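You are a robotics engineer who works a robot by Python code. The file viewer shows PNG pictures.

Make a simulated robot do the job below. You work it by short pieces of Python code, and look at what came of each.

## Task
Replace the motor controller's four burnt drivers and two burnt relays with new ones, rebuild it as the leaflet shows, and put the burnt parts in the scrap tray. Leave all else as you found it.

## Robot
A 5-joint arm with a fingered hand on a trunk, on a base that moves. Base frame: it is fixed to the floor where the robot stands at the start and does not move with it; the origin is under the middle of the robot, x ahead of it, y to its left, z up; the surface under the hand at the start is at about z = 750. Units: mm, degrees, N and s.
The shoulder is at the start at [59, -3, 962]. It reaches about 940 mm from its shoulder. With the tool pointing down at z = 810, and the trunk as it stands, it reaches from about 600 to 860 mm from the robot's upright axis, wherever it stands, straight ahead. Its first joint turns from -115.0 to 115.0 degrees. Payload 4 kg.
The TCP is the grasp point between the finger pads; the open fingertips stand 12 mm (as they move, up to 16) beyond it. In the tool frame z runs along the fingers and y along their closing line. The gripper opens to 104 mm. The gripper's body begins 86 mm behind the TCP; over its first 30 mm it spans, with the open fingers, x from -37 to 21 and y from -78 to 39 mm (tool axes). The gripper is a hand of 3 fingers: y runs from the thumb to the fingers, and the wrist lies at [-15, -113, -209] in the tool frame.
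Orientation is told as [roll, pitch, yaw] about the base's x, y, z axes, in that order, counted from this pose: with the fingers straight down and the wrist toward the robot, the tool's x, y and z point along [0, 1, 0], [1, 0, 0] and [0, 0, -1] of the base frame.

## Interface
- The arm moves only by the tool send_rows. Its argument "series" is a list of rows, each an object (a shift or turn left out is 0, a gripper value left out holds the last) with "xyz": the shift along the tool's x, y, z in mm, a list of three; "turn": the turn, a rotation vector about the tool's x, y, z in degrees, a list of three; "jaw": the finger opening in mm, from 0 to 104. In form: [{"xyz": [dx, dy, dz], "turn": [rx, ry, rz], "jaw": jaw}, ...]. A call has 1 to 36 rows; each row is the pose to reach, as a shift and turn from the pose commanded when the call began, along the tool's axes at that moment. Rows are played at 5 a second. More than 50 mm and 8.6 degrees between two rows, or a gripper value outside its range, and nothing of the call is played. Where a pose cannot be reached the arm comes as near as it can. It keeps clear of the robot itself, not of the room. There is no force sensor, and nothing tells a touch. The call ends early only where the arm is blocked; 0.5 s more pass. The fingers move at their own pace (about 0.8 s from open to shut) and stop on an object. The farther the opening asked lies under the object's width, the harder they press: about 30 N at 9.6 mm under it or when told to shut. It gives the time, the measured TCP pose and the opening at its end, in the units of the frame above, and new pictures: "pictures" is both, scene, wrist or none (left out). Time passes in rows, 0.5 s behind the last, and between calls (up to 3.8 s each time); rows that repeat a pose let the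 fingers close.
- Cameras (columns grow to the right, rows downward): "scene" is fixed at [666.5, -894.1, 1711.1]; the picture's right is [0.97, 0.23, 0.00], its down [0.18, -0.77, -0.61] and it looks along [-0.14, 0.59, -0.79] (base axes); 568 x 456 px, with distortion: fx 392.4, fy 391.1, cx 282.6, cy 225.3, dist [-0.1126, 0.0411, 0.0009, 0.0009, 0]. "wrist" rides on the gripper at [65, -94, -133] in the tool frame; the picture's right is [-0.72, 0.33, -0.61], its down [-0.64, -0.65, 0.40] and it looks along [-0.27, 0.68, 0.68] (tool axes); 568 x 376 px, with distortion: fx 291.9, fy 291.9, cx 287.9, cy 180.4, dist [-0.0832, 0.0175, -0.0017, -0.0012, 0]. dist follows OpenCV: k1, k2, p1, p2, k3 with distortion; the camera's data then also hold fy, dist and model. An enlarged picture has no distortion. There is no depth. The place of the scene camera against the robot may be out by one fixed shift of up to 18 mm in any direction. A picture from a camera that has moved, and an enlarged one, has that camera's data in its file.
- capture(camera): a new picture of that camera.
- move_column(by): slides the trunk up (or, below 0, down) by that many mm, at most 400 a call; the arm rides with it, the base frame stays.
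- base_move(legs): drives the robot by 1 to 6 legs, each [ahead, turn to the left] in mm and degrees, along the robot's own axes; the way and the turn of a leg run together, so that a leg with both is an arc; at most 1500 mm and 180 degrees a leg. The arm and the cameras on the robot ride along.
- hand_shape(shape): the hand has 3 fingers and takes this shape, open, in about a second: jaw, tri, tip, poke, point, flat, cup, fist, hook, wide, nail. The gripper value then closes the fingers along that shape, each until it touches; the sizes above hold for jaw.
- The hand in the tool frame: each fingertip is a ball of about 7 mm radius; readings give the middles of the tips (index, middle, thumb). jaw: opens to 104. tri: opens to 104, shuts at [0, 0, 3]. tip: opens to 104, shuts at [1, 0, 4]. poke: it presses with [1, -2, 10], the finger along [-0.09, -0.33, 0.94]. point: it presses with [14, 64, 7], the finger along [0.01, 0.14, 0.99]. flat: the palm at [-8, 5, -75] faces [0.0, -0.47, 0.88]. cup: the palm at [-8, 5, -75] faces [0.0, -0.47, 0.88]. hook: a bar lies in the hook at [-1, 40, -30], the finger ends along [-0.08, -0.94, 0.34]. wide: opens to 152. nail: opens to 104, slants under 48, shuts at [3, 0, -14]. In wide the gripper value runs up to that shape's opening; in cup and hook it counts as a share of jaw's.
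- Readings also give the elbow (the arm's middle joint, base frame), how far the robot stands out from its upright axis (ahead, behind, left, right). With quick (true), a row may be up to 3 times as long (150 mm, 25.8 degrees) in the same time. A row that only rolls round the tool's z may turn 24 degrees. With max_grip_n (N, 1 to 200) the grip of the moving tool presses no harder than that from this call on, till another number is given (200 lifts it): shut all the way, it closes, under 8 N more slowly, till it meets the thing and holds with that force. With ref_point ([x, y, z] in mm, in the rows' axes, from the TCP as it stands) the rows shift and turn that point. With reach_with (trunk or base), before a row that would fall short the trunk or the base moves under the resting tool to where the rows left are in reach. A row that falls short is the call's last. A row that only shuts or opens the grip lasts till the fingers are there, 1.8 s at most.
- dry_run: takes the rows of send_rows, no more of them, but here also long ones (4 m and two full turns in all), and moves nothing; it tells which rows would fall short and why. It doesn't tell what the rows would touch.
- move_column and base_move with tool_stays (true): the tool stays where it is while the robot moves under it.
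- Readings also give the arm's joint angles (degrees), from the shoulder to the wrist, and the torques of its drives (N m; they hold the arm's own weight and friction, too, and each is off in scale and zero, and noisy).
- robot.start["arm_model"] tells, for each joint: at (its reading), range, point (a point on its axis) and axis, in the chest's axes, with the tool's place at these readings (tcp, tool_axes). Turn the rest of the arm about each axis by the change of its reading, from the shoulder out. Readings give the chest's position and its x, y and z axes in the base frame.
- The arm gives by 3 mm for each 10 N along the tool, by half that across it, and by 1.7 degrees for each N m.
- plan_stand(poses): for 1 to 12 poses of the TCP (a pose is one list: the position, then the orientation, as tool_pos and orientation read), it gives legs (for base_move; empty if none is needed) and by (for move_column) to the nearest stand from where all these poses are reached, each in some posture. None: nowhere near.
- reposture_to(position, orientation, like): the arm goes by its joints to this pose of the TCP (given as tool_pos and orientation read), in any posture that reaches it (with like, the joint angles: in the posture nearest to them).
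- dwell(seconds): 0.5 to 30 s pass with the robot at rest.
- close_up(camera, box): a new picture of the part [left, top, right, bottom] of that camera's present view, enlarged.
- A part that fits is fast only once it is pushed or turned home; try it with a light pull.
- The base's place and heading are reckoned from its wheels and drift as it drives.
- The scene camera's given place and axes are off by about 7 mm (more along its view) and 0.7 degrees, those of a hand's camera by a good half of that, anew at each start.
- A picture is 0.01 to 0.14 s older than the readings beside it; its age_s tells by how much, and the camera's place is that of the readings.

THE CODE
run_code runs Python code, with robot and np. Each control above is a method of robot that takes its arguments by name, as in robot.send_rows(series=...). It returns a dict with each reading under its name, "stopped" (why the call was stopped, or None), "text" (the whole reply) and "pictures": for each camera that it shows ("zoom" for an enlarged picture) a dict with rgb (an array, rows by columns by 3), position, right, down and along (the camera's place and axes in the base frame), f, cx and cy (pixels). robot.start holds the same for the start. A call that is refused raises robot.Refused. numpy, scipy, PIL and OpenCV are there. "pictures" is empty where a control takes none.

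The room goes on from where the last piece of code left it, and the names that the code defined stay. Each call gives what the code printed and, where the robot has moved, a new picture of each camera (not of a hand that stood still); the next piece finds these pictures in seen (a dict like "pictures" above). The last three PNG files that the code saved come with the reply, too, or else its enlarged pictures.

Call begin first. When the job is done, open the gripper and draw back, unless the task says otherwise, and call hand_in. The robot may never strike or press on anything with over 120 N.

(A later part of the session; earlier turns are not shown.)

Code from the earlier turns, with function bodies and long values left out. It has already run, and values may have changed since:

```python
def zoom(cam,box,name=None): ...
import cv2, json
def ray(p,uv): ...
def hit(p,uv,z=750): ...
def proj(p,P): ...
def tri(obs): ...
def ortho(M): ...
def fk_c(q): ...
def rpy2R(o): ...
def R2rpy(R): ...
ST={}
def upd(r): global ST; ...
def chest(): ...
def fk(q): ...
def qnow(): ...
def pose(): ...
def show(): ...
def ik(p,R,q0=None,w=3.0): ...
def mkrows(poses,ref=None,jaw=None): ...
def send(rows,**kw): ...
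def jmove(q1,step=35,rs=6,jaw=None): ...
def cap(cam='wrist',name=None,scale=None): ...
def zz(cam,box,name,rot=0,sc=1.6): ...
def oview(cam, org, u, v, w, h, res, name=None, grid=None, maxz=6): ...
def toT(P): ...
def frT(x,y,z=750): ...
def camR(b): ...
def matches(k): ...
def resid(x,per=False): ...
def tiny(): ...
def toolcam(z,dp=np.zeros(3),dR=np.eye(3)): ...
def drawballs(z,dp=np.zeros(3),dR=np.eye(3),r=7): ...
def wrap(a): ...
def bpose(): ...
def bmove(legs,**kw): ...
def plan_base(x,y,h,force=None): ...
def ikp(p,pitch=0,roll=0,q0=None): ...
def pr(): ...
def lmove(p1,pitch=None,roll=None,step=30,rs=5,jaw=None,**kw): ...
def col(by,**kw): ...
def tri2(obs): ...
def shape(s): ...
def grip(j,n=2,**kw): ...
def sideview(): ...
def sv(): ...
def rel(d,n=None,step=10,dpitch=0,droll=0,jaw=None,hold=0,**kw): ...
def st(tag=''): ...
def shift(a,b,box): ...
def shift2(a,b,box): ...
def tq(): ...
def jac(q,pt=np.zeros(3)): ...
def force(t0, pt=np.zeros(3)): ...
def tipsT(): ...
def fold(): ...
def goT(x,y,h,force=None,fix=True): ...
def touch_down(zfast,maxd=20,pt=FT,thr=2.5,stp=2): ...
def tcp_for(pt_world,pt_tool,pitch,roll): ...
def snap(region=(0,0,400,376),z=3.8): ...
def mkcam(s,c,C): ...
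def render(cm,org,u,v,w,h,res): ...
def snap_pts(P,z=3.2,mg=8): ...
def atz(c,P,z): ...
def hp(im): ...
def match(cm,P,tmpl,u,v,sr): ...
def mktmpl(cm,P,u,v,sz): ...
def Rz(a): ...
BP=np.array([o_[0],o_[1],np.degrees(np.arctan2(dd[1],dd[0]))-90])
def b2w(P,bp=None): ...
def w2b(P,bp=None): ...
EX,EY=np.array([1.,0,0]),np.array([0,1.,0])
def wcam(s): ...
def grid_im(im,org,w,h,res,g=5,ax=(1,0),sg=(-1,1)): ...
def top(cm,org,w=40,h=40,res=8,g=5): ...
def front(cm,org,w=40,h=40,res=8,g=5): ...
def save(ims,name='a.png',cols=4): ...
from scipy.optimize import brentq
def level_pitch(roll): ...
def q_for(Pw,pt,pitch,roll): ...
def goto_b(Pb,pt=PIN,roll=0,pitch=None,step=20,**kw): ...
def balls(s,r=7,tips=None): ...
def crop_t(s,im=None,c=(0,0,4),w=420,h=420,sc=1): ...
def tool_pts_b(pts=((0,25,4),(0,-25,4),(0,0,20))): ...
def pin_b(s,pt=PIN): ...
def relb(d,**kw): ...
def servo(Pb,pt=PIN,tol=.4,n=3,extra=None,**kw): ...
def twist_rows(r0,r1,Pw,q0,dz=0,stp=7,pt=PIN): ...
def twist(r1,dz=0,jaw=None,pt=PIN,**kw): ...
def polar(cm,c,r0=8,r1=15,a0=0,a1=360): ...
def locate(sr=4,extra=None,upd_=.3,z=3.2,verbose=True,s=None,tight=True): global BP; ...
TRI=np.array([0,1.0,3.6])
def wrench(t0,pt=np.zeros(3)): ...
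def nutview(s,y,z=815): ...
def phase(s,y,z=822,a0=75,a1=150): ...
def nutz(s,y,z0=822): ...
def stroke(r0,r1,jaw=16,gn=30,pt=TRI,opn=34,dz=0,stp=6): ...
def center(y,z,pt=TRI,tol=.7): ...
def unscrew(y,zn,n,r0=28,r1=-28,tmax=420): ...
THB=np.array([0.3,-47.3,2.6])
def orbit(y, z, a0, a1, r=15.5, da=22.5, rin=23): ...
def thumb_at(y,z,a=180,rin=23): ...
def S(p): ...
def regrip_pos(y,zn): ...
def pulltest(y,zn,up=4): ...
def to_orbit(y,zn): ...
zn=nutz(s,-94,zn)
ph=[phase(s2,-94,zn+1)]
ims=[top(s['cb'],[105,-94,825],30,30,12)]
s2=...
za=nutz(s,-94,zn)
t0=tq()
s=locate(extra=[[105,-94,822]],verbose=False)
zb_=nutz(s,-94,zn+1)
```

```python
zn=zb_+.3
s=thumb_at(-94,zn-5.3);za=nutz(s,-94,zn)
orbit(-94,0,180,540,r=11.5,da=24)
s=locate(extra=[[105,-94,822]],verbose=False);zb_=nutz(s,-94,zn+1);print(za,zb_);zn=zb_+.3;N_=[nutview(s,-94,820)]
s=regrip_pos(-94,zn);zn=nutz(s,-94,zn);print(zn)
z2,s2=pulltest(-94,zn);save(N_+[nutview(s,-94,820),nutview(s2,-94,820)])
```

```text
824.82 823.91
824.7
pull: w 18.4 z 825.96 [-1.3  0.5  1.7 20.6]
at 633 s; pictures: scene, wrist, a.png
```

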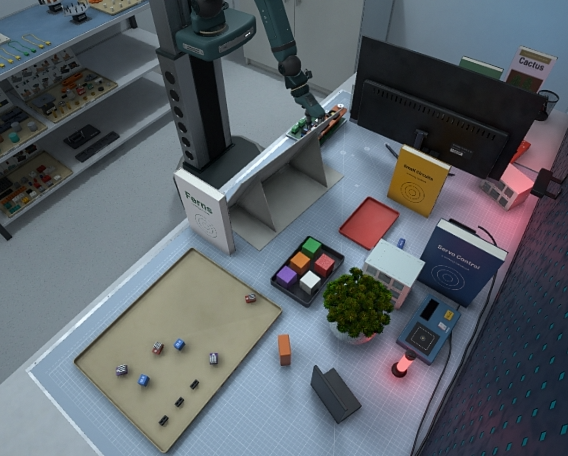

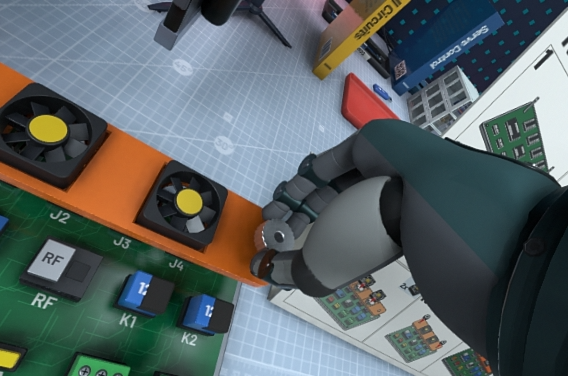

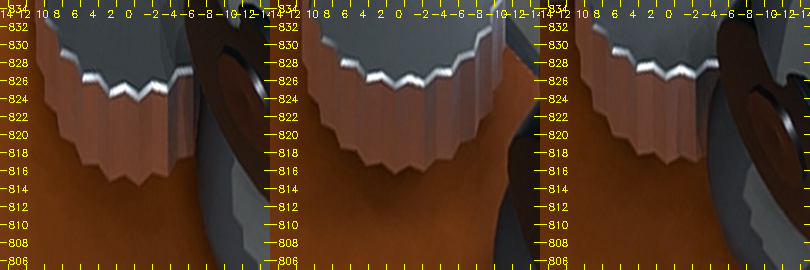

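```python
t0=tq()
for d in (3,4,8):
    rel([0,0,d],step=3);print(ST['gripper_width'],wrench(t0,TRI),ST['tool_pos'][2])
s2=locate(extra=[[105,-94,822],[105,-94,835]]);save([crop_t(s2,sc=1.3)])
```

```text
18.6 [  1.3  -0.3  -1.3 -10. ] 829.6
18.7 [  1.2  -1.5  -2.  -10.7] 834.3
17.7 [  1.3  -0.6  -1.6 -24. ] 840.7
loc n=7/7 med 0.18 tool_b [104.71, -93.37, 841.89] rpy [0.1, -0.14, -12.66] BP_T [272.9 487.8] 1.22
at 636 s; pictures: scene, wrist, a.png
```

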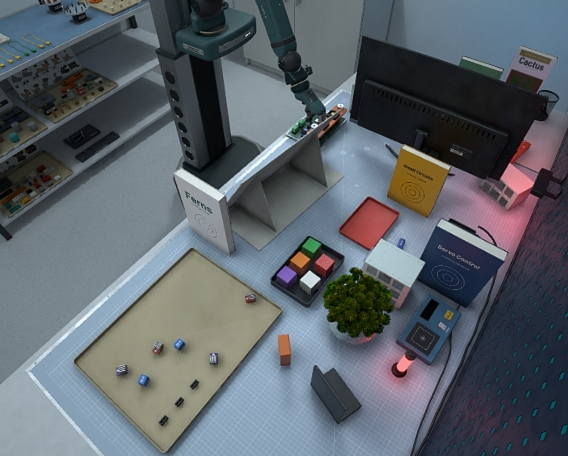

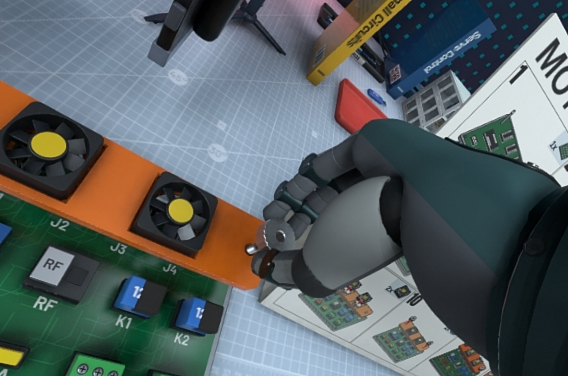

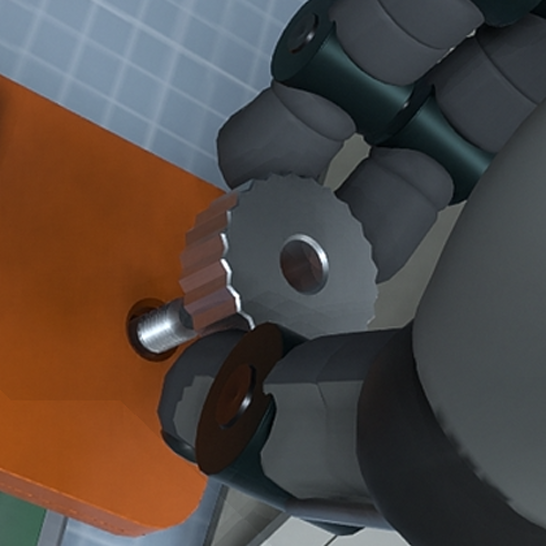

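```python
snut=s2
lmove(frT(480,408,850));t0=touch_down(770,maxd=14,pt=TRI,thr=2,stp=1.5)
grip(36,3);NUT1=pose()[0]+pose()[1]@TRI;print(toT(NUT1))
rel([0,0,30]);s=snap_pts(np.array([NUT1]));rel([0,0,70],step=25);save([crop_t(s,c=(0,0,30))])
```

```text
touch 767.0 [ 1.5  0.1 -2. ]
[481.6 408.4 763.4]
at 645 s; pictures: scene, wrist, a.png
```

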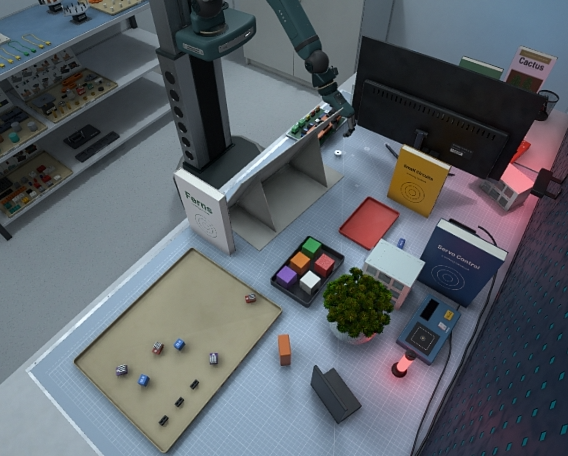

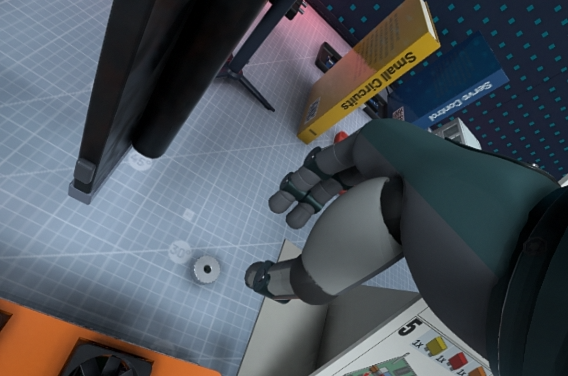

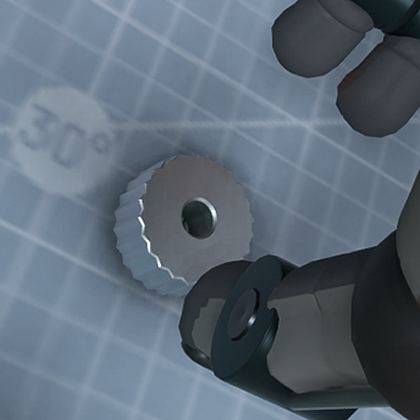

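```python
lmove(frT(375,420,870));goto_b([95,60,860],TRI);s=locate(upd_=.5)
goto_b([105,94,840],TRI);goto_b([105,94,816.8],TRI,step=8)
s=locate(extra=[[105,94,822]]);print(s['e'],pin_b(s,TRI),nutz(s,94,822),phase(s,94));save([top(s['cb'],[105,94,822],36,36,10),nutview(s,94)])
```

```text
loc n=11/11 med 0.37 tool_b [92.66, 59.45, 864.36] rpy [0.15, 0.38, 2.81] BP_T [273.1 487.7] 1.17
loc n=6/6 med 0.28 tool_b [103.07, 92.06, 820.35] rpy [-0.1, 0.05, 6.28] BP_T [273.1 487.8] 1.19
{'CPU': np.float64(0.3), 'cCPU': np.float64(0.6), 'chip': np.float64(0.2), 'J1': np.float64(0.4), 'J2': np.float64(0.2), 'J3': np.float64(0.2)} [104.1  92.2 816.8] 821.11 10.4
at 650 s; pictures: scene, wrist, a.png
```

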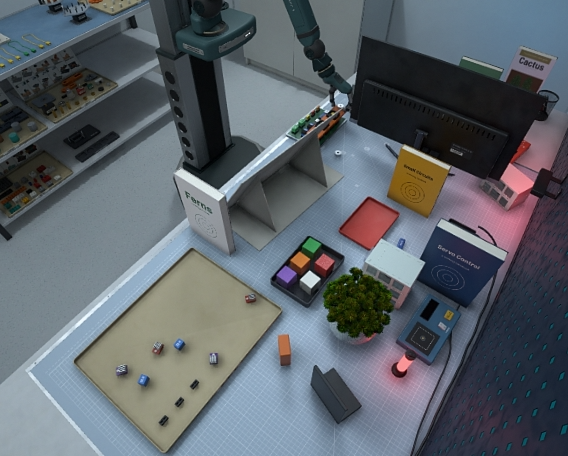

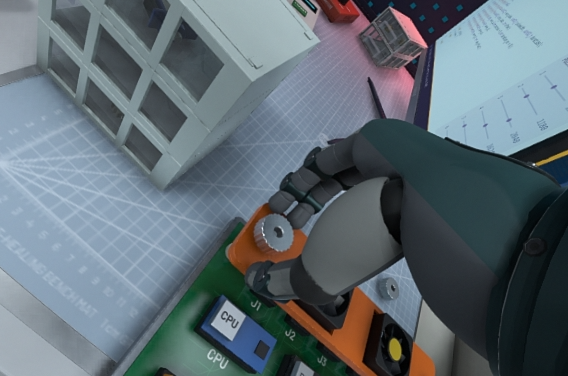

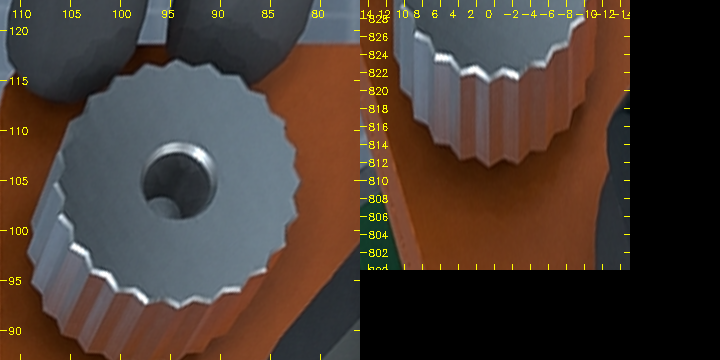

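```python
twist(14,pt=TRI);s=servo([105,94,816.6],TRI,extra=[[105,94,822]],tol=.6);t0=tq();P_=[polar(s['cb'],[105,94,822])]
grip(10,7,max_grip_n=30);print(ST['gripper_width'],ST['fingertips'],wrench(t0,TRI))
for rl in (14,7,0,-7,-14):
    if rl!=14: r=twist(rl,pt=TRI)
    s2=locate(extra=[[105,94,822]],upd_=0,verbose=False);F=wrench(t0,TRI);print(rl,'phase',phase(s2,94,822,100,160),ST['gripper_width'],ST['fingertips'][2],pin_b(s2,TRI),F);P_.append(polar(s2['cb'],[105,94,822]))
    if np.linalg.norm(F[:3])>12 or ST['gripper_width']<6:break
save(P_,'b.png',cols=1)
```

```text
servo 2 err [-0.1, 1.62, -1.04] rpy [8.52, -0.4, -5.67]
17.8 [[8.5, 14.3, 3.0], [-10.4, 14.8, 1.0], [-1.3, -15.4, 2.0]] [  1.2  -1.1   1.5 -87.5]
14 phase 12.4 17.8 [-1.3, -15.4, 2.0] [105.2  95.8 816.6] [  1.2  -1.1   1.5 -87.5]
7 phase 12.3 17.7 [-1.0, -15.0, 1.5] [105.   95.1 816. ] [ 1.1 -1.1  2.2 61.2]
0 phase 13.2 17.7 [2.4, -15.1, 1.9] [105.1  94.8 816. ] [ -0.    2.    3.3 132.7]
-7 phase 0.7 17.7 [2.4, -15.1, 1.9] [105.1  94.3 816.5] [ -0.1   5.9   2.9 363.5]
-14 phase 5.4 17.9 [1.8, -16.8, 1.2] [105.3  94.9 817. ] [ -1.8   2.8   1.6 369. ]
at 658 s; pictures: scene, wrist, b.png
```

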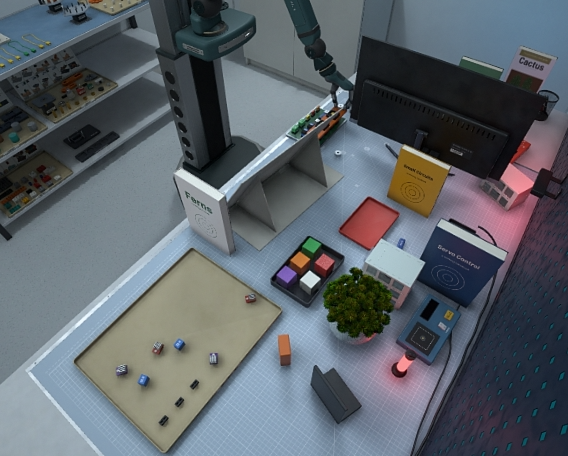

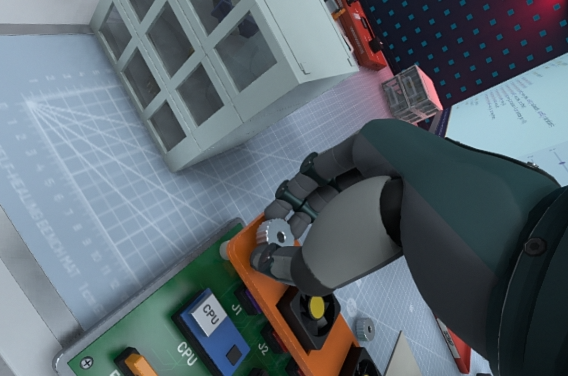

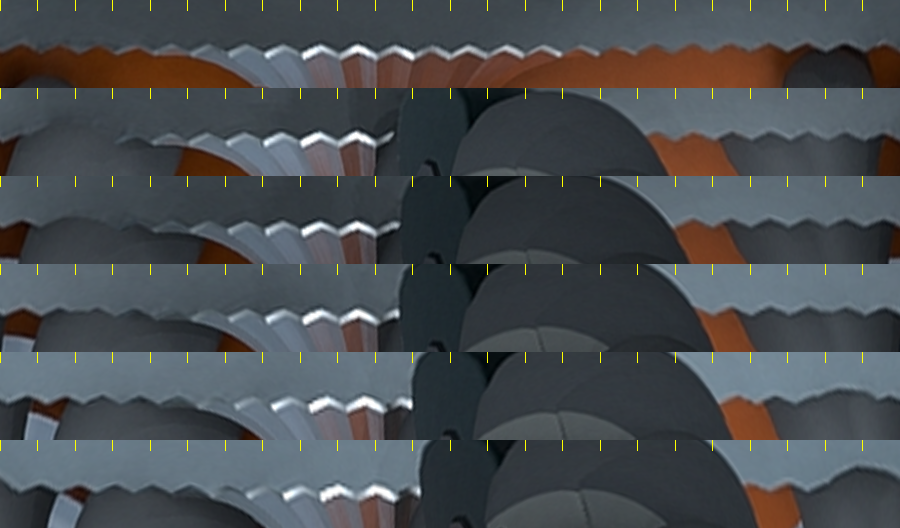

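```python
r=twist(-20,pt=TRI);print(wrench(t0,TRI));grip(34,3)
for i in range(2):
    s=center(94,816.6);print('z',nutz(s,94,822),'ph',phase(s,94,822,100,160))
    r=stroke(20,-20,jaw=11);print(r)
    if r is None:break
s=locate(extra=[[105,94,822]]);save([nutview(s,94)])
```

```text
[ -1.2   2.3   0.7 320. ]
z 821.36 ph 12.2
(16.8, 17.6, array([ -0.8,   4.6,  -0.2, 404.2]))
z 821.14 ph 1.7
(18.5, 18.6, array([ -0.6,   3.7,   1.1, 374.4]))
loc n=5/5 med 0.30 tool_b [104.36, 94.13, 820.05] rpy [-12.37, 0.07, 23.57] BP_T [273.2 487.7] 1.17
at 679 s; pictures: scene, wrist, a.png
```

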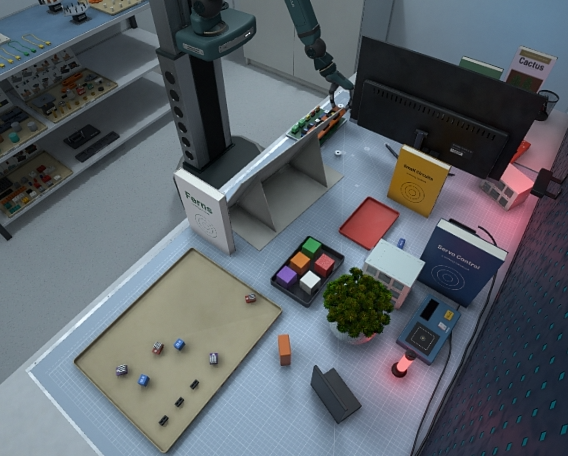

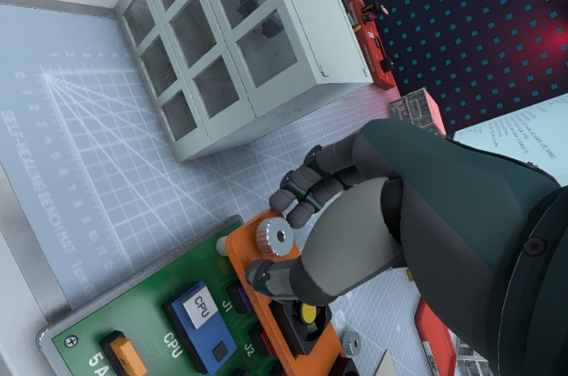

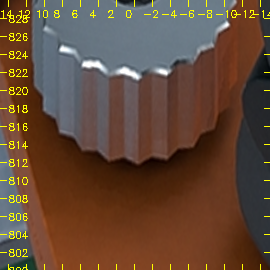

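```python
def nutz2(s,y,z0=822):
    c=s['cb']['position'];am=np.degrees(np.arctan2(c[1]-y,c[0]-105))%360
    zs=np.arange(z0-4,z0+5,.05);a,zq=np.meshgrid(np.radians(np.arange(am-22,am+8,.25)),zs);P=np.stack([105+11.45*np.cos(a),y+11.45*np.sin(a),zq],-1)
    uv=proj(s['cb'],P.reshape(-1,3)).astype('f4');im=cv2.remap(s['rgb'],uv[:,0].reshape(a.shape),uv[:,1].reshape(a.shape),cv2.INTER_CUBIC).astype(float).mean(2)
    g=cv2.GaussianBlur(im,(0,0),3);g=g-cv2.GaussianBlur(im,(1,0),sigmaX=0,sigmaY=20)
    return round(float(np.median(zs[g.argmax(0)])),2)
twist(0,pt=TRI);s=to_orbit(94,820.7);za=nutz2(s,94);N_=[nutview(s,94,818)];print(pin_b(s,THB))
orbit(94,0,180,540,r=11.5,da=24)
s=locate(extra=[[105,94,822]]);zb_=nutz2(s,94);print(za,zb_);save(N_+[nutview(s,94,818)])
```

```text
[ 82.5  92.9 816.4]
locate: too few 1
loc n=0/1 med 9.00 tool_b [129.45, 99.35, 819.71] rpy [-0.03, -0.23, 6.76] BP_T [273.2 487.7] 1.17
821.0 820.77
at 689 s; pictures: scene, wrist, a.png
```

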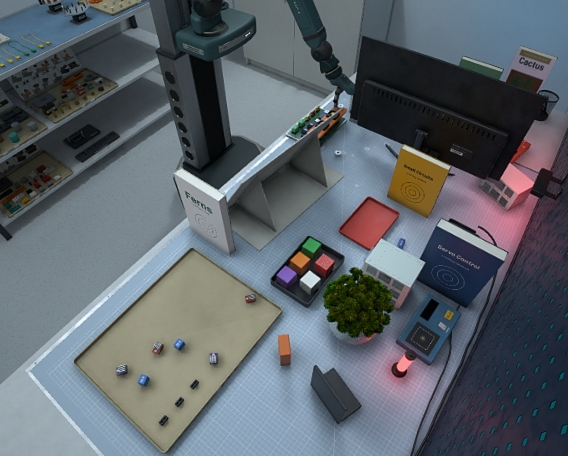

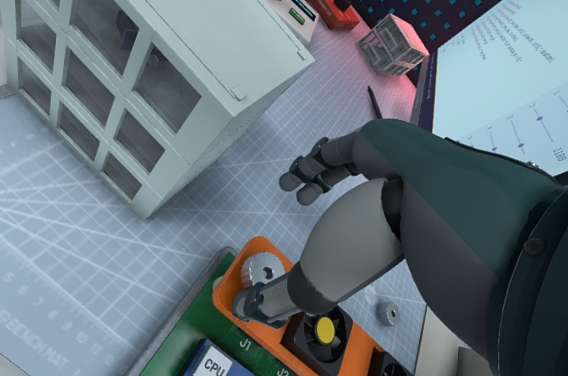

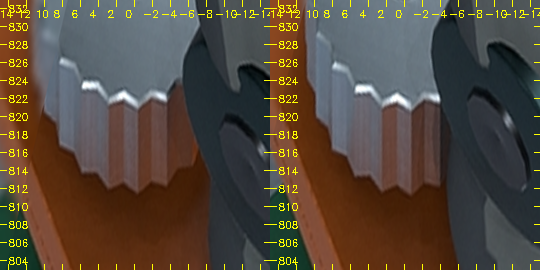

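```python
rel([0,0,25]);grip(36,2);goto_b([95,80,850],TRI);s=locate(sr=8,upd_=.7,tight=False)
goto_b([105,94,836],TRI,roll=14);goto_b([105,94,816.6],TRI,roll=14,step=8)
s=servo([105,94,816.6],TRI,extra=[[105,94,822]],tol=.8,n=2);t0=tq();P_=[polar(s['cb'],[105,94,822])]
grip(10,7,max_grip_n=30);print(ST['gripper_width'],ST['fingertips'],wrench(t0,TRI))
for rl in (14,7,0,-7,-14,-20):
    if rl!=14: r=twist(rl,pt=TRI)
    s2=locate(extra=[[105,94,822]],upd_=0,verbose=False);F=wrench(t0,TRI);print(rl,'phase',phase(s2,94,822,100,160),ST['gripper_width'],ST['fingertips'][2],pin_b(s2,TRI),F);P_.append(polar(s2['cb'],[105,94,822]))
    if np.linalg.norm(F[:3])>12 or ST['gripper_width']<6:break
save(P_,'b.png',cols=1)
```

```text
loc n=9/9 med 0.31 tool_b [94.13, 80.31, 853.38] rpy [-0.22, 0.0, 5.34] BP_T [273.5 487.8] 1.14
servo 1 err [-0.62, 0.65, -0.98] rpy [8.59, -0.21, -5.79]
18.4 [[8.7, 17.4, 3.1], [-8.1, 15.4, 2.5], [0.3, -14.8, 2.1]] [  1.6   5.2   2.4 104.7]
14 phase 9.1 18.4 [0.3, -14.8, 2.1] [104.1  92.6 816.7] [  1.6   5.2   2.4 104.7]
7 phase 9.4 17.7 [1.3, -15.2, 2.0] [104.4  92.5 816.5] [  0.6   6.3   0.5 152.5]
0 phase 10.5 17.7 [1.4, -14.8, 1.6] [104.9  92.  816.6] [  0.9   7.6   1.7 224.7]
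-7 phase 14.3 17.8 [1.4, -14.8, 1.6] [104.8  92.4 816.6] [ -0.1   8.5   1.  225. ]
-14 phase 3.1 17.8 [1.4, -14.8, 1.6] [105.   92.8 817.6] [ -0.8   7.6  -0.8 356.8]
-20 phase 5.3 17.8 [1.4, -14.8, 1.6] [105.3  93.5 817.7] [ -1.2   6.   -0.9 401.4]
at 702 s; pictures: scene, wrist, b.png
```

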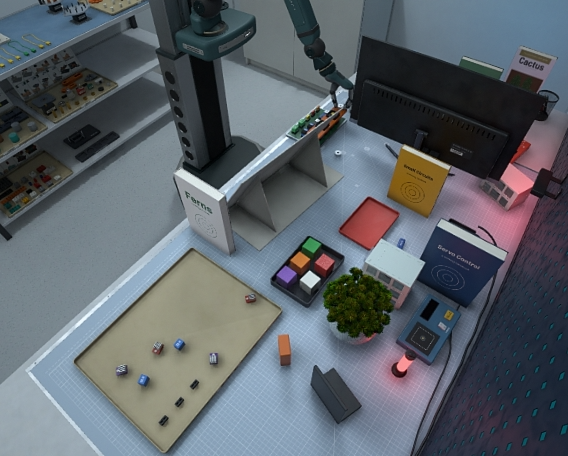

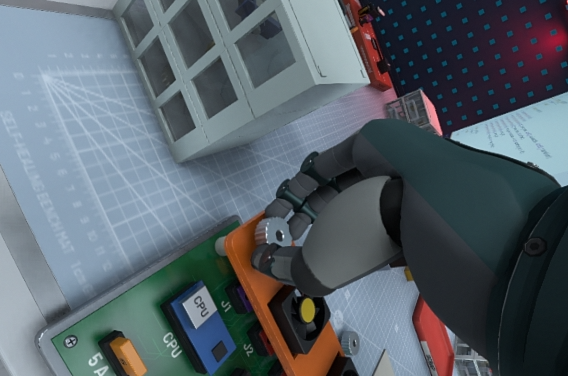

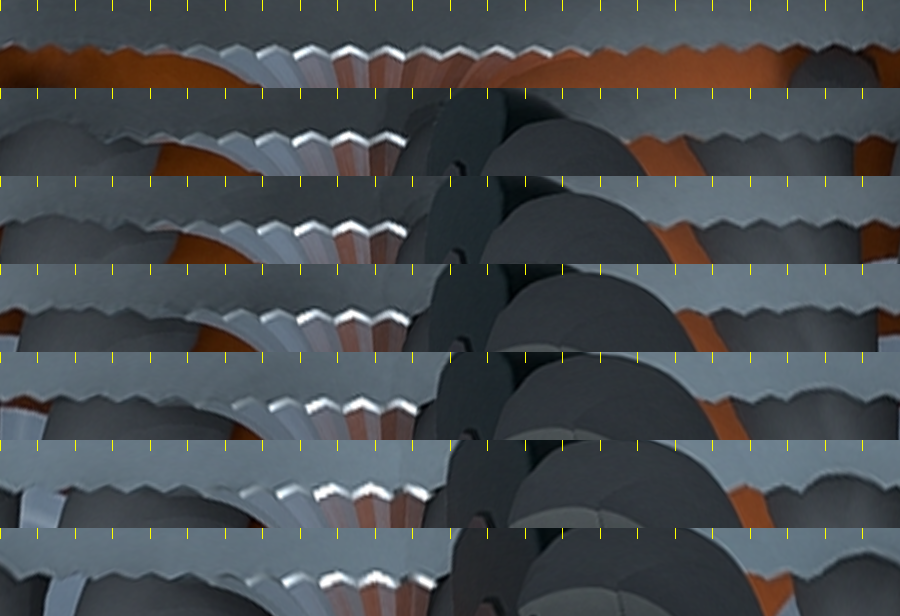

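```python
grip(34,3);s3=locate(extra=[[105,94,822]],upd_=0,verbose=False);print(phase(s3,94,822,100,160))
twist(14,pt=TRI);s4=locate(extra=[[105,94,822]],upd_=0,verbose=False);print(phase(s4,94,822,100,160))
save([P_[0],P_[-1],polar(s3['cb'],[105,94,822]),polar(s4['cb'],[105,94,822])],'b.png',cols=1)
```

```text
5.8
5.7
at 706 s; pictures: scene, wrist, b.png
```

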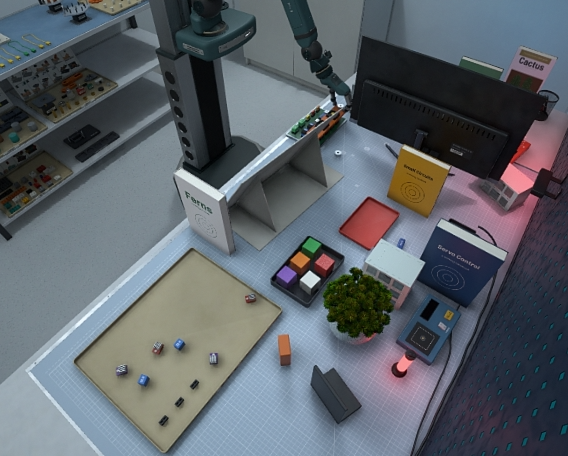

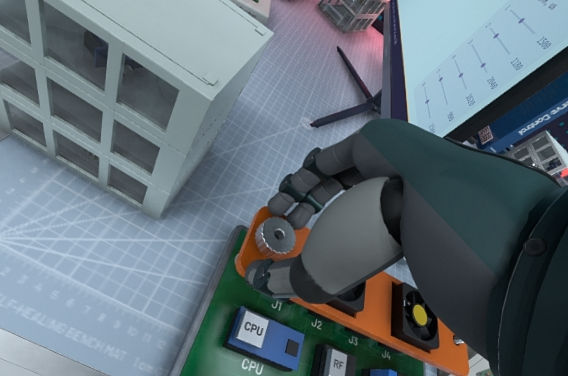

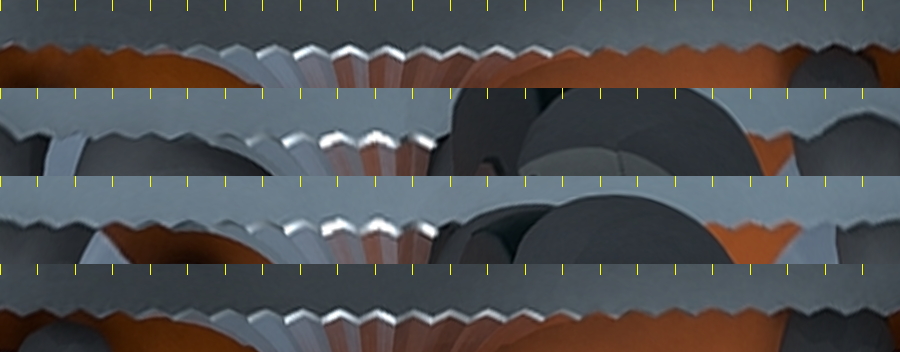

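```python
for i in range(4):
    r=stroke(32,-22,jaw=10.5,stp=7);print(r)
    if r is None:break
    if i%2==1: s=center(94,817.2);print('z',nutz2(s,94),'ph',phase(s,94,822,100,160))
save([nutview(s,94,818)])
```

```text
(18.5, 19.2, array([   0.2,    3.9,    6.3, -111.7]))
(17.7, 18.5, array([-1. ,  5.8,  3.6, 58.9]))
z 821.32 ph 7.1
(19.5, 18.8, array([-0.2,  8.2,  3.4, 58.9]))
(15.7, 15.7, array([-2.2,  3.3,  1.9, 79.4]))
z 821.7 ph 5.8
at 739 s; pictures: scene, wrist, a.png
```

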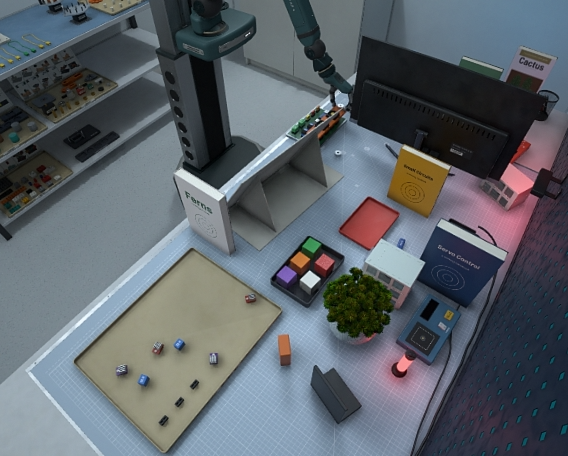

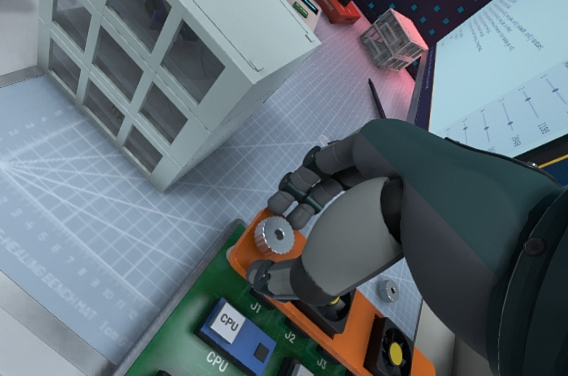

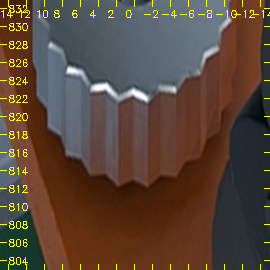

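```python
RIN=38
def to_orbit(y,z):
    rel([0,0,22],jaw=40);grip(80,1);goto_b([105-RIN,y,z+20],THB);goto_b([105-RIN,y,z],THB,step=10);return thumb_at(y,z,rin=RIN)
s=to_orbit(94,817.2);zn=nutz2(s,94);print(zn);N_=[nutview(s,94,818)]
for i in range(3):
    orbit(94,0,180,540,r=11.5,da=24,rin=RIN)
    s=thumb_at(94,zn-3.8,rin=RIN);z2=nutz2(s,94,zn+1);print(z2);N_.append(nutview(s,94,818));dz=z2-zn;zn=z2
    if dz<.3 or zn>824.3:break
save(N_)
```

```text
821.6
822.1
823.05
823.95
at 757 s; pictures: scene, wrist, a.png
```

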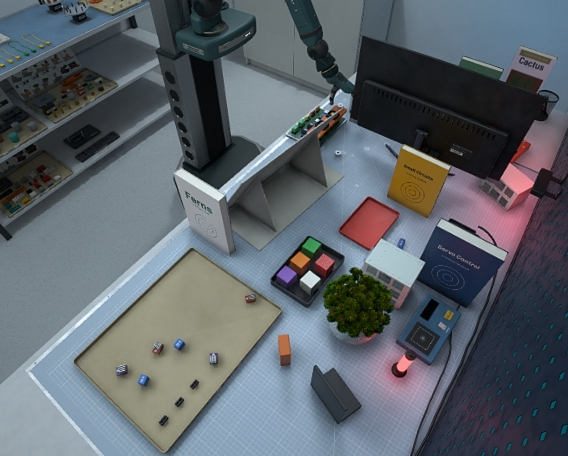

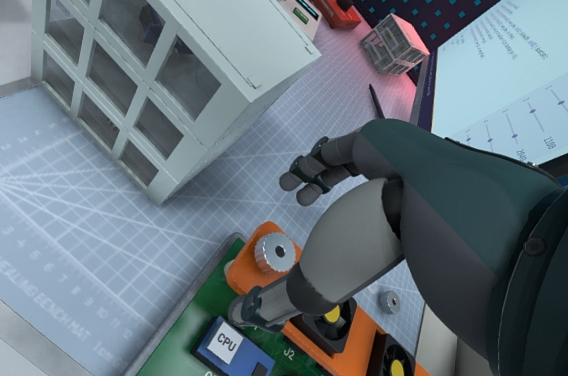

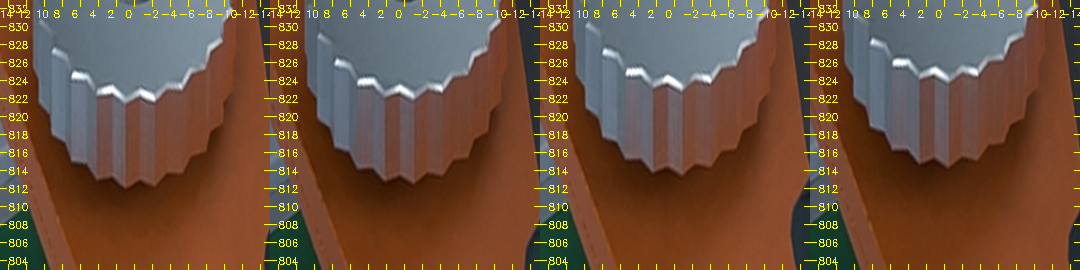

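```python
N_=[]
for i in range(2):
    orbit(94,0,180,540,r=11.5,da=24,rin=RIN)
    s=thumb_at(94,zn-3.8,rin=RIN);z2=nutz2(s,94,zn+1);print(z2);N_.append(nutview(s,94,820));dz=z2-zn;zn=z2
    if dz<.3 or zn>825.2:break
save(N_+[top(s['cb'],[105,94,zn+1],30,30,9)])
```

```text
824.6
824.9
at 767 s; pictures: scene, wrist, a.png
```

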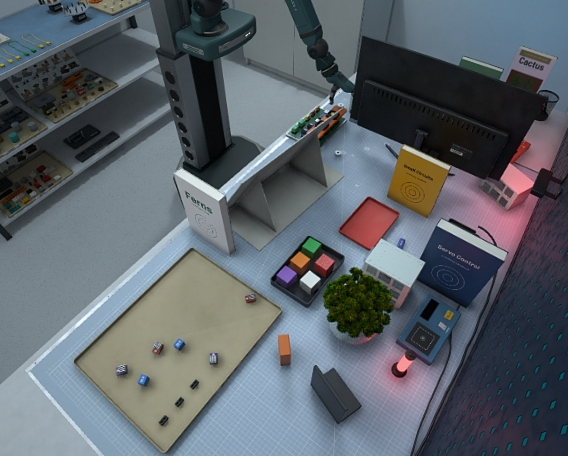

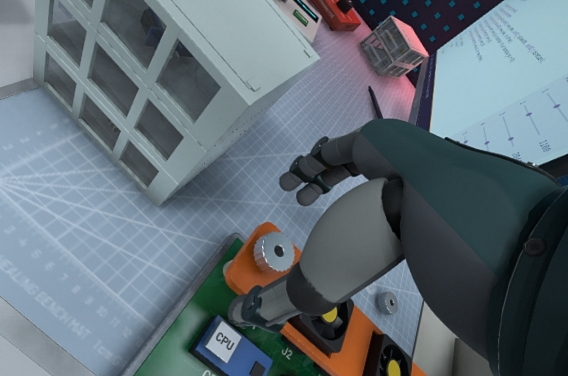

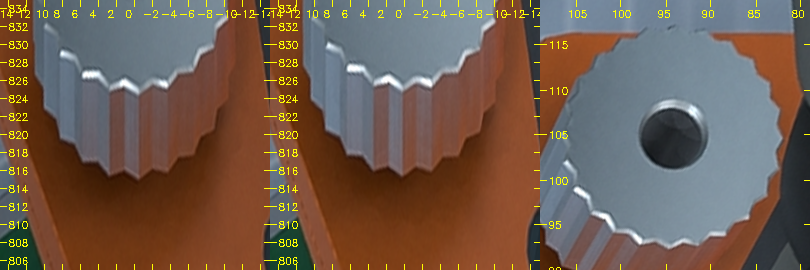

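```python
s=regrip_pos(94,zn);zn=nutz2(s,94,zn);print(zn)
t0=tq();grip(16,6,max_grip_n=30);rel([0,0,4]);s2=locate(extra=[[105,94,822]],verbose=False,upd_=0);print(ST['gripper_width'],nutz2(s2,94,zn+2),wrench(t0,TRI))
save([nutview(s,94,820),nutview(s2,94,820)])
```

```text
825.05
18.8 828.62 [-0.5  0.8  0.5 24.9]
at 774 s; pictures: scene, wrist, a.png
```

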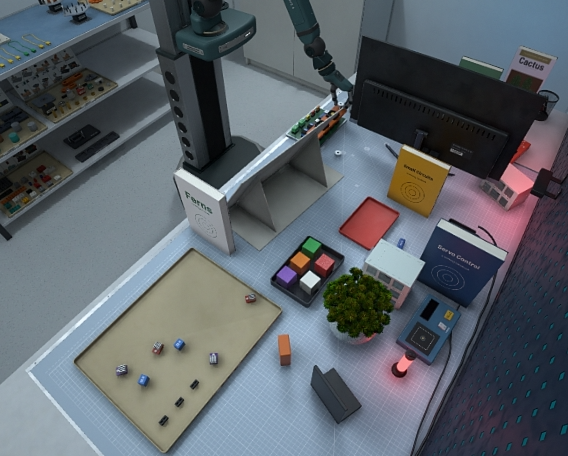

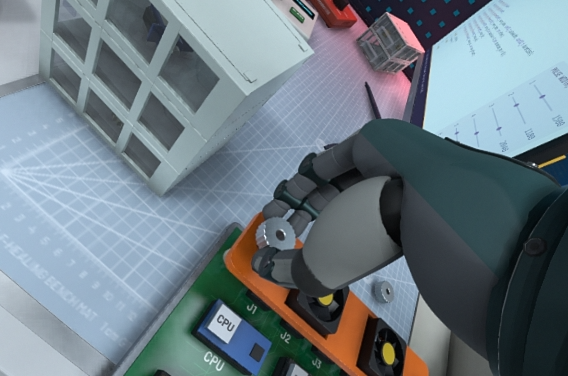

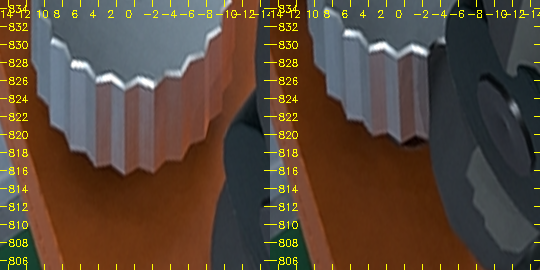

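```python
rel([0,0,12],step=4);rel([0,0,25]);lmove(frT(355,560,862));lmove(frT(355,445,862));lmove(frT(480,445,850))
t0=touch_down(771,maxd=14,pt=TRI,thr=2,stp=1.5)
grip(36,3);NUT2=pose()[0]+pose()[1]@TRI;print(toT(NUT2))
rel([0,0,90],step=25);lmove(frT(360,445,870))
s=locate(extra=[[105,0,808]]);save([top(s['cb'],[105,0,808.2],230,90,5,10)])
```

```text
touch 761.4 [ 0.  -0.2 -3.5]
[480.2 446.1 758.3]
loc n=16/16 med 0.30 tool_b [84.9, -45.13, 870.27] rpy [-0.01, -0.36, -8.0] BP_T [273.2 488. ] 1.17
at 791 s; pictures: scene, wrist, a.png
```

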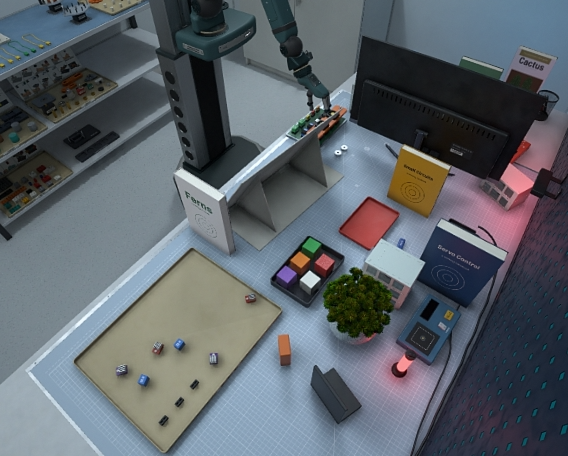

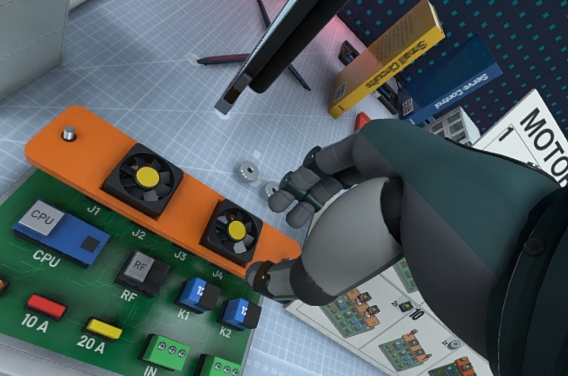

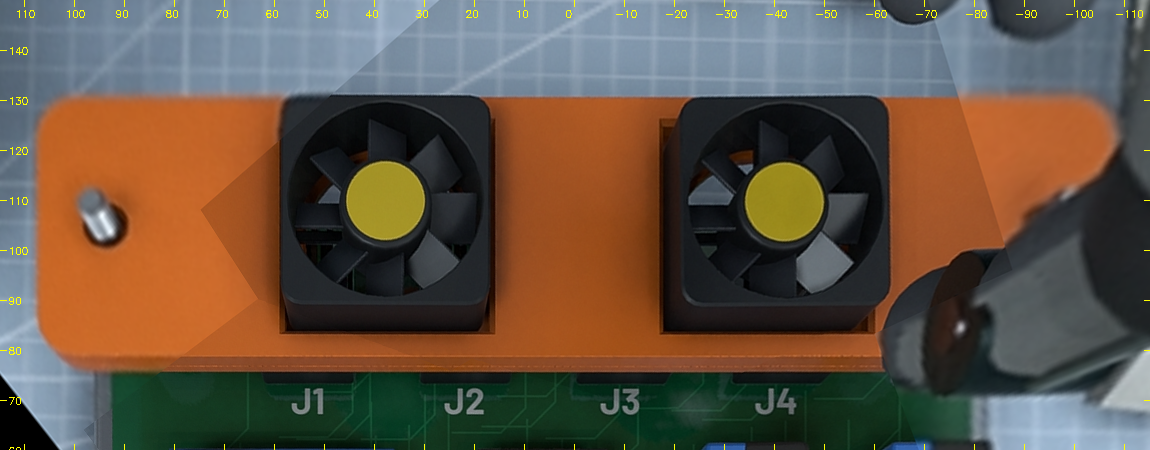

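```python
TR0=np.array([0,0,3.4])
grip(64,2);goto_b([105,0,840],TR0);goto_b([105,-.3,803.3],TR0,step=8)
s=servo([105,-.3,803.3],TR0,extra=[[105,0,808],[70,0,803],[140,0,803]],tol=.6,n=2);t0=tq()
grip(47,7,max_grip_n=12);print(ST['gripper_width'],ST['fingertips'],wrench(t0,TR0),ST['tool_pos'][2])
s2=locate(extra=[[105,0,808],[70,0,803],[140,0,803]],upd_=0);save([crop_t(s2,w=520,h=520)])
```

```text
servo 1 err [-0.32, 0.1, -0.74] rpy [0.02, 0.02, -3.22]
47.8 [[9.2, 30.8, 3.8], [-8.7, 32.1, 4.4], [-0.5, -33.6, 2.6]] [-1.9  1.1 -0.6 35.6] 805.8
loc n=9/9 med 0.30 tool_b [104.99, -0.4, 806.28] rpy [0.01, -0.04, -3.26] BP_T [273.6 488.1] 1.13
at 798 s; pictures: scene, wrist, a.png
```

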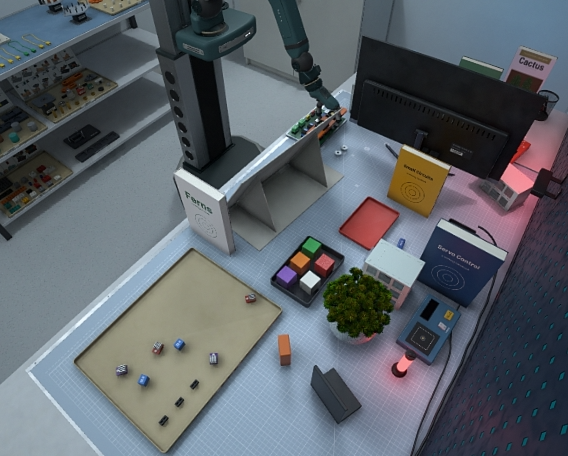

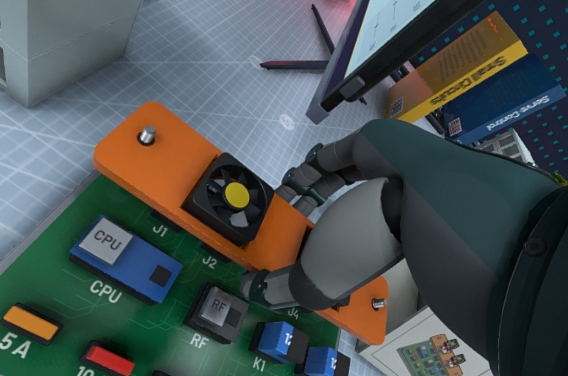

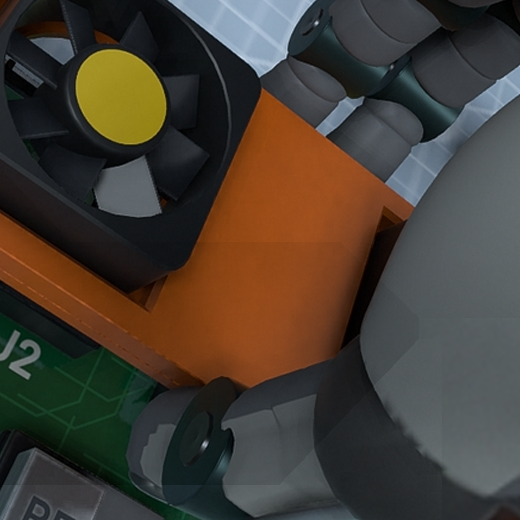

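```python
sbr0=s2;t0=tq()
for d in (3,4,5):
    rel([0,0,d],step=2.5);print(ST['gripper_width'],wrench(t0,TR0),ST['tool_pos'][2])
    if wrench(t0,TR0)[2]>8:break
s2=locate(extra=[[105,94,818],[105,-94,818],[105,0,818]],upd_=0);print(ST['fingertips'])
save([front(s2['cb'],[79,y,815],50,40,7) for y in (90,-90)])
```

```text
48.2 [-0.6 -0.3  2.4 14.8] 807.0
48.2 [  0.5  -0.7   2.3 -47.3] 812.0
48.3 [ 0.7 -0.8  2.2 11.7] 818.1
loc n=8/8 med 0.43 tool_b [105.3, -0.62, 817.86] rpy [0.03, 0.01, -3.26] BP_T [273.6 488.1] 1.13
[[8.8, 30.8, 3.5], [-8.7, 32.1, 4.4], [-0.3, -33.5, 2.6]]
at 800 s; pictures: scene, wrist, a.png
```

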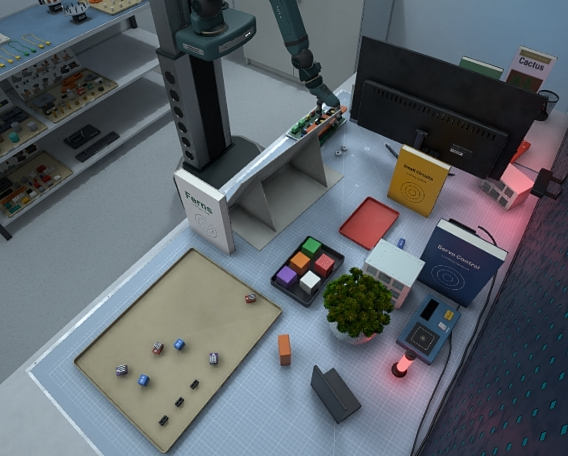

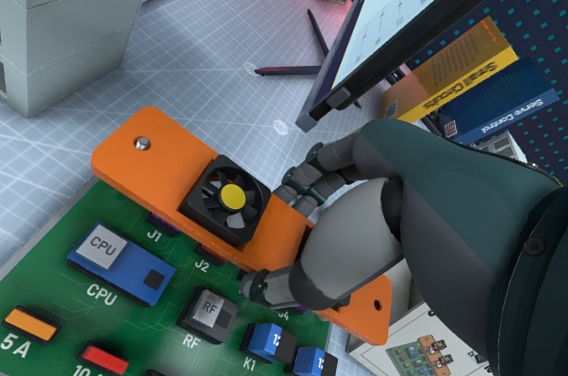

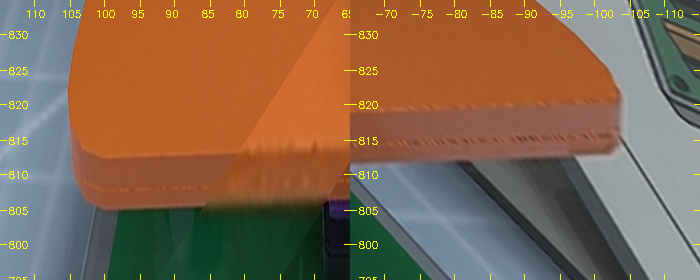

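```python
rel([0,0,-9],step=3);grip(64,3);rel([0,0,45],step=15)
def shoulder_b(): 
    c,C=chest();return w2b(c+C@np.array([60,0,0.]))
def heading_for(Pb,yaw=0,pt=np.zeros(3)):
    # base heading change that gives the tool this yaw (board axes) at Pb
    b=bpose();c,C=chest();sh0=c+C@np.array([60,0,0.])
    d=Rz(BP[2]+yaw)@EX;n=Rz(BP[2]+yaw)@EY;P=b2w(Pb)-15.1*n
    def f(h):
        sh=np.r_[b[:2],0]+Rz(h)@(sh0-np.r_[b[:2],0]);return (P-sh)@n
    a0=wrap(BP[2]+yaw-b[2])
    if f(a0-75)*f(a0+75)>0: print('out of range',f(a0-75),f(a0+75));return None
    return brentq(f,a0-75,a0+75)
h=heading_for([105,0,803]);print(h,shoulder_b())
r=bmove([[0,h]],tool_stays=True);show()
s=locate(sr=10,upd_=1,tight=False)
```

```text
-27.664115442853298 [-457.3   15.3 1110.7]
t 807.4 pos [539.1, 309.4, 853.2] ori [1.1, 0.1, -23.9] w 64.3 q [-19.1  39.  111.   -7.    1.8] base [-37.9, 551.6, -41.6] chest z 1110.7 stopped None
loc n=11/11 med 0.37 tool_b [104.62, -1.48, 854.17] rpy [1.03, -0.0, -2.76] BP_T [273.6 490.6] 1.43
at 807 s; pictures: scene, wrist, 1805_zoom.png, 1806_zoom.png, 1807_zoom.png
```

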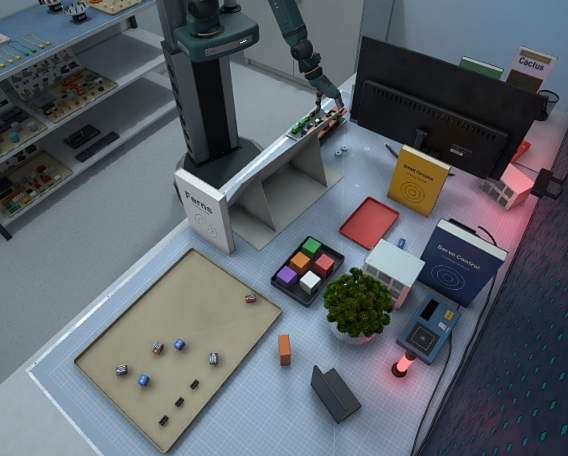

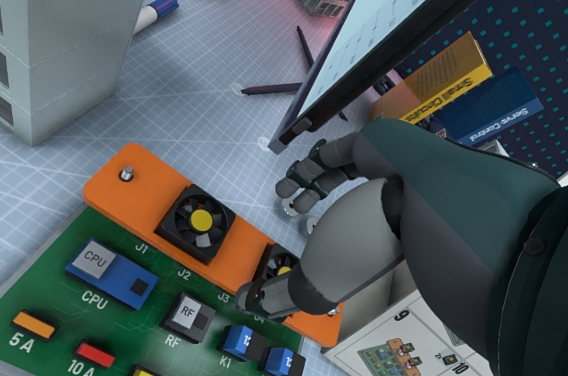

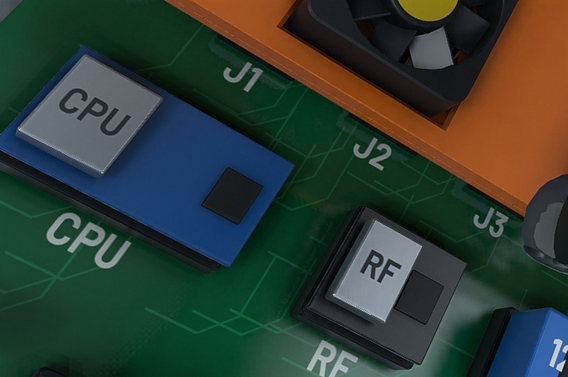

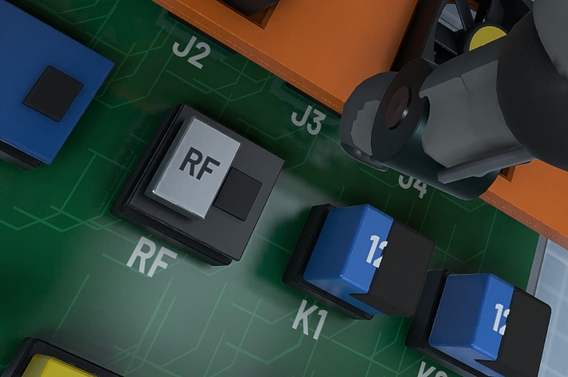

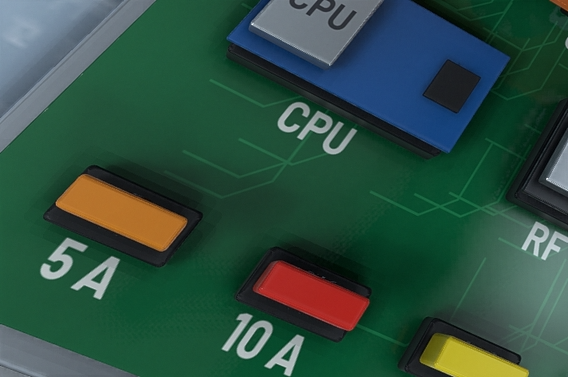

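```python
_zoom0=zoom
def zoom(cam,box,name=None):
    p=_zoom0(cam,box,name)
    if not name: tiny()
    return p
goto_b([105,0,850],TR0);h=heading_for([105,0,803]);print(h)
bmove([[0,h]],tool_stays=True);goto_b([105,0,840],TR0)
s=locate(sr=8,upd_=1,tight=False)
goto_b([105,-.3,802.6],TR0,step=8)
s=servo([105,-.3,802.6],TR0,extra=[[105,94,808],[105,-94,808]],tol=.6,n=2);t0=tq()
grip(45.5,7,max_grip_n=15);print(ST['gripper_width'],ST['fingertips'],wrench(t0,TR0),ST['tool_pos'][2])
sbr0=locate(extra=[[79,94,808],[79,-94,808]],upd_=0);t0=tq()
for d in (3,4,5):
    rel([0,0,d],step=2.5);print(ST['gripper_width'],wrench(t0,TR0),ST['tool_pos'][2])
    if wrench(t0,TR0)[2]>8:break
s2=locate(extra=[[79,94,818],[79,-94,818],[105,94,818],[105,-94,818]],upd_=0)
save([front(q_['cb'],[79,y,812],50,30,6) for q_ in (sbr0,s2) for y in (90,-90)])
```

```text
-10.413977203052356
loc n=11/11 med 0.29 tool_b [105.67, -4.43, 843.73] rpy [-0.04, -0.23, -0.45] BP_T [273.8 493.2] 1.76
servo 1 err [-0.19, 0.01, -0.18] rpy [0.0, 0.05, -0.02]
47.5 [[7.6, 30.9, 4.0], [-9.3, 30.7, 3.9], [0.4, -31.3, 3.5]] [-0.7 -0.5  0.3 19.8] 804.5
loc n=8/9 med 0.59 tool_b [105.37, -0.16, 805.98] rpy [0.01, 0.04, -0.0] BP_T [273.4 493.4] 1.73
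47.6 [ -0.1   0.3   0.1 -12.2] 807.3
47.8 [ -0.4   0.8   0.7 -59.9] 812.0
47.2 [  0.4  -0.    0.7 -13.8] 816.1
loc n=9/10 med 0.53 tool_b [105.71, -0.07, 817.46] rpy [-0.04, 0.08, -0.06] BP_T [273.4 493.4] 1.73
at 819 s; pictures: scene, wrist, t.png, a.png
```

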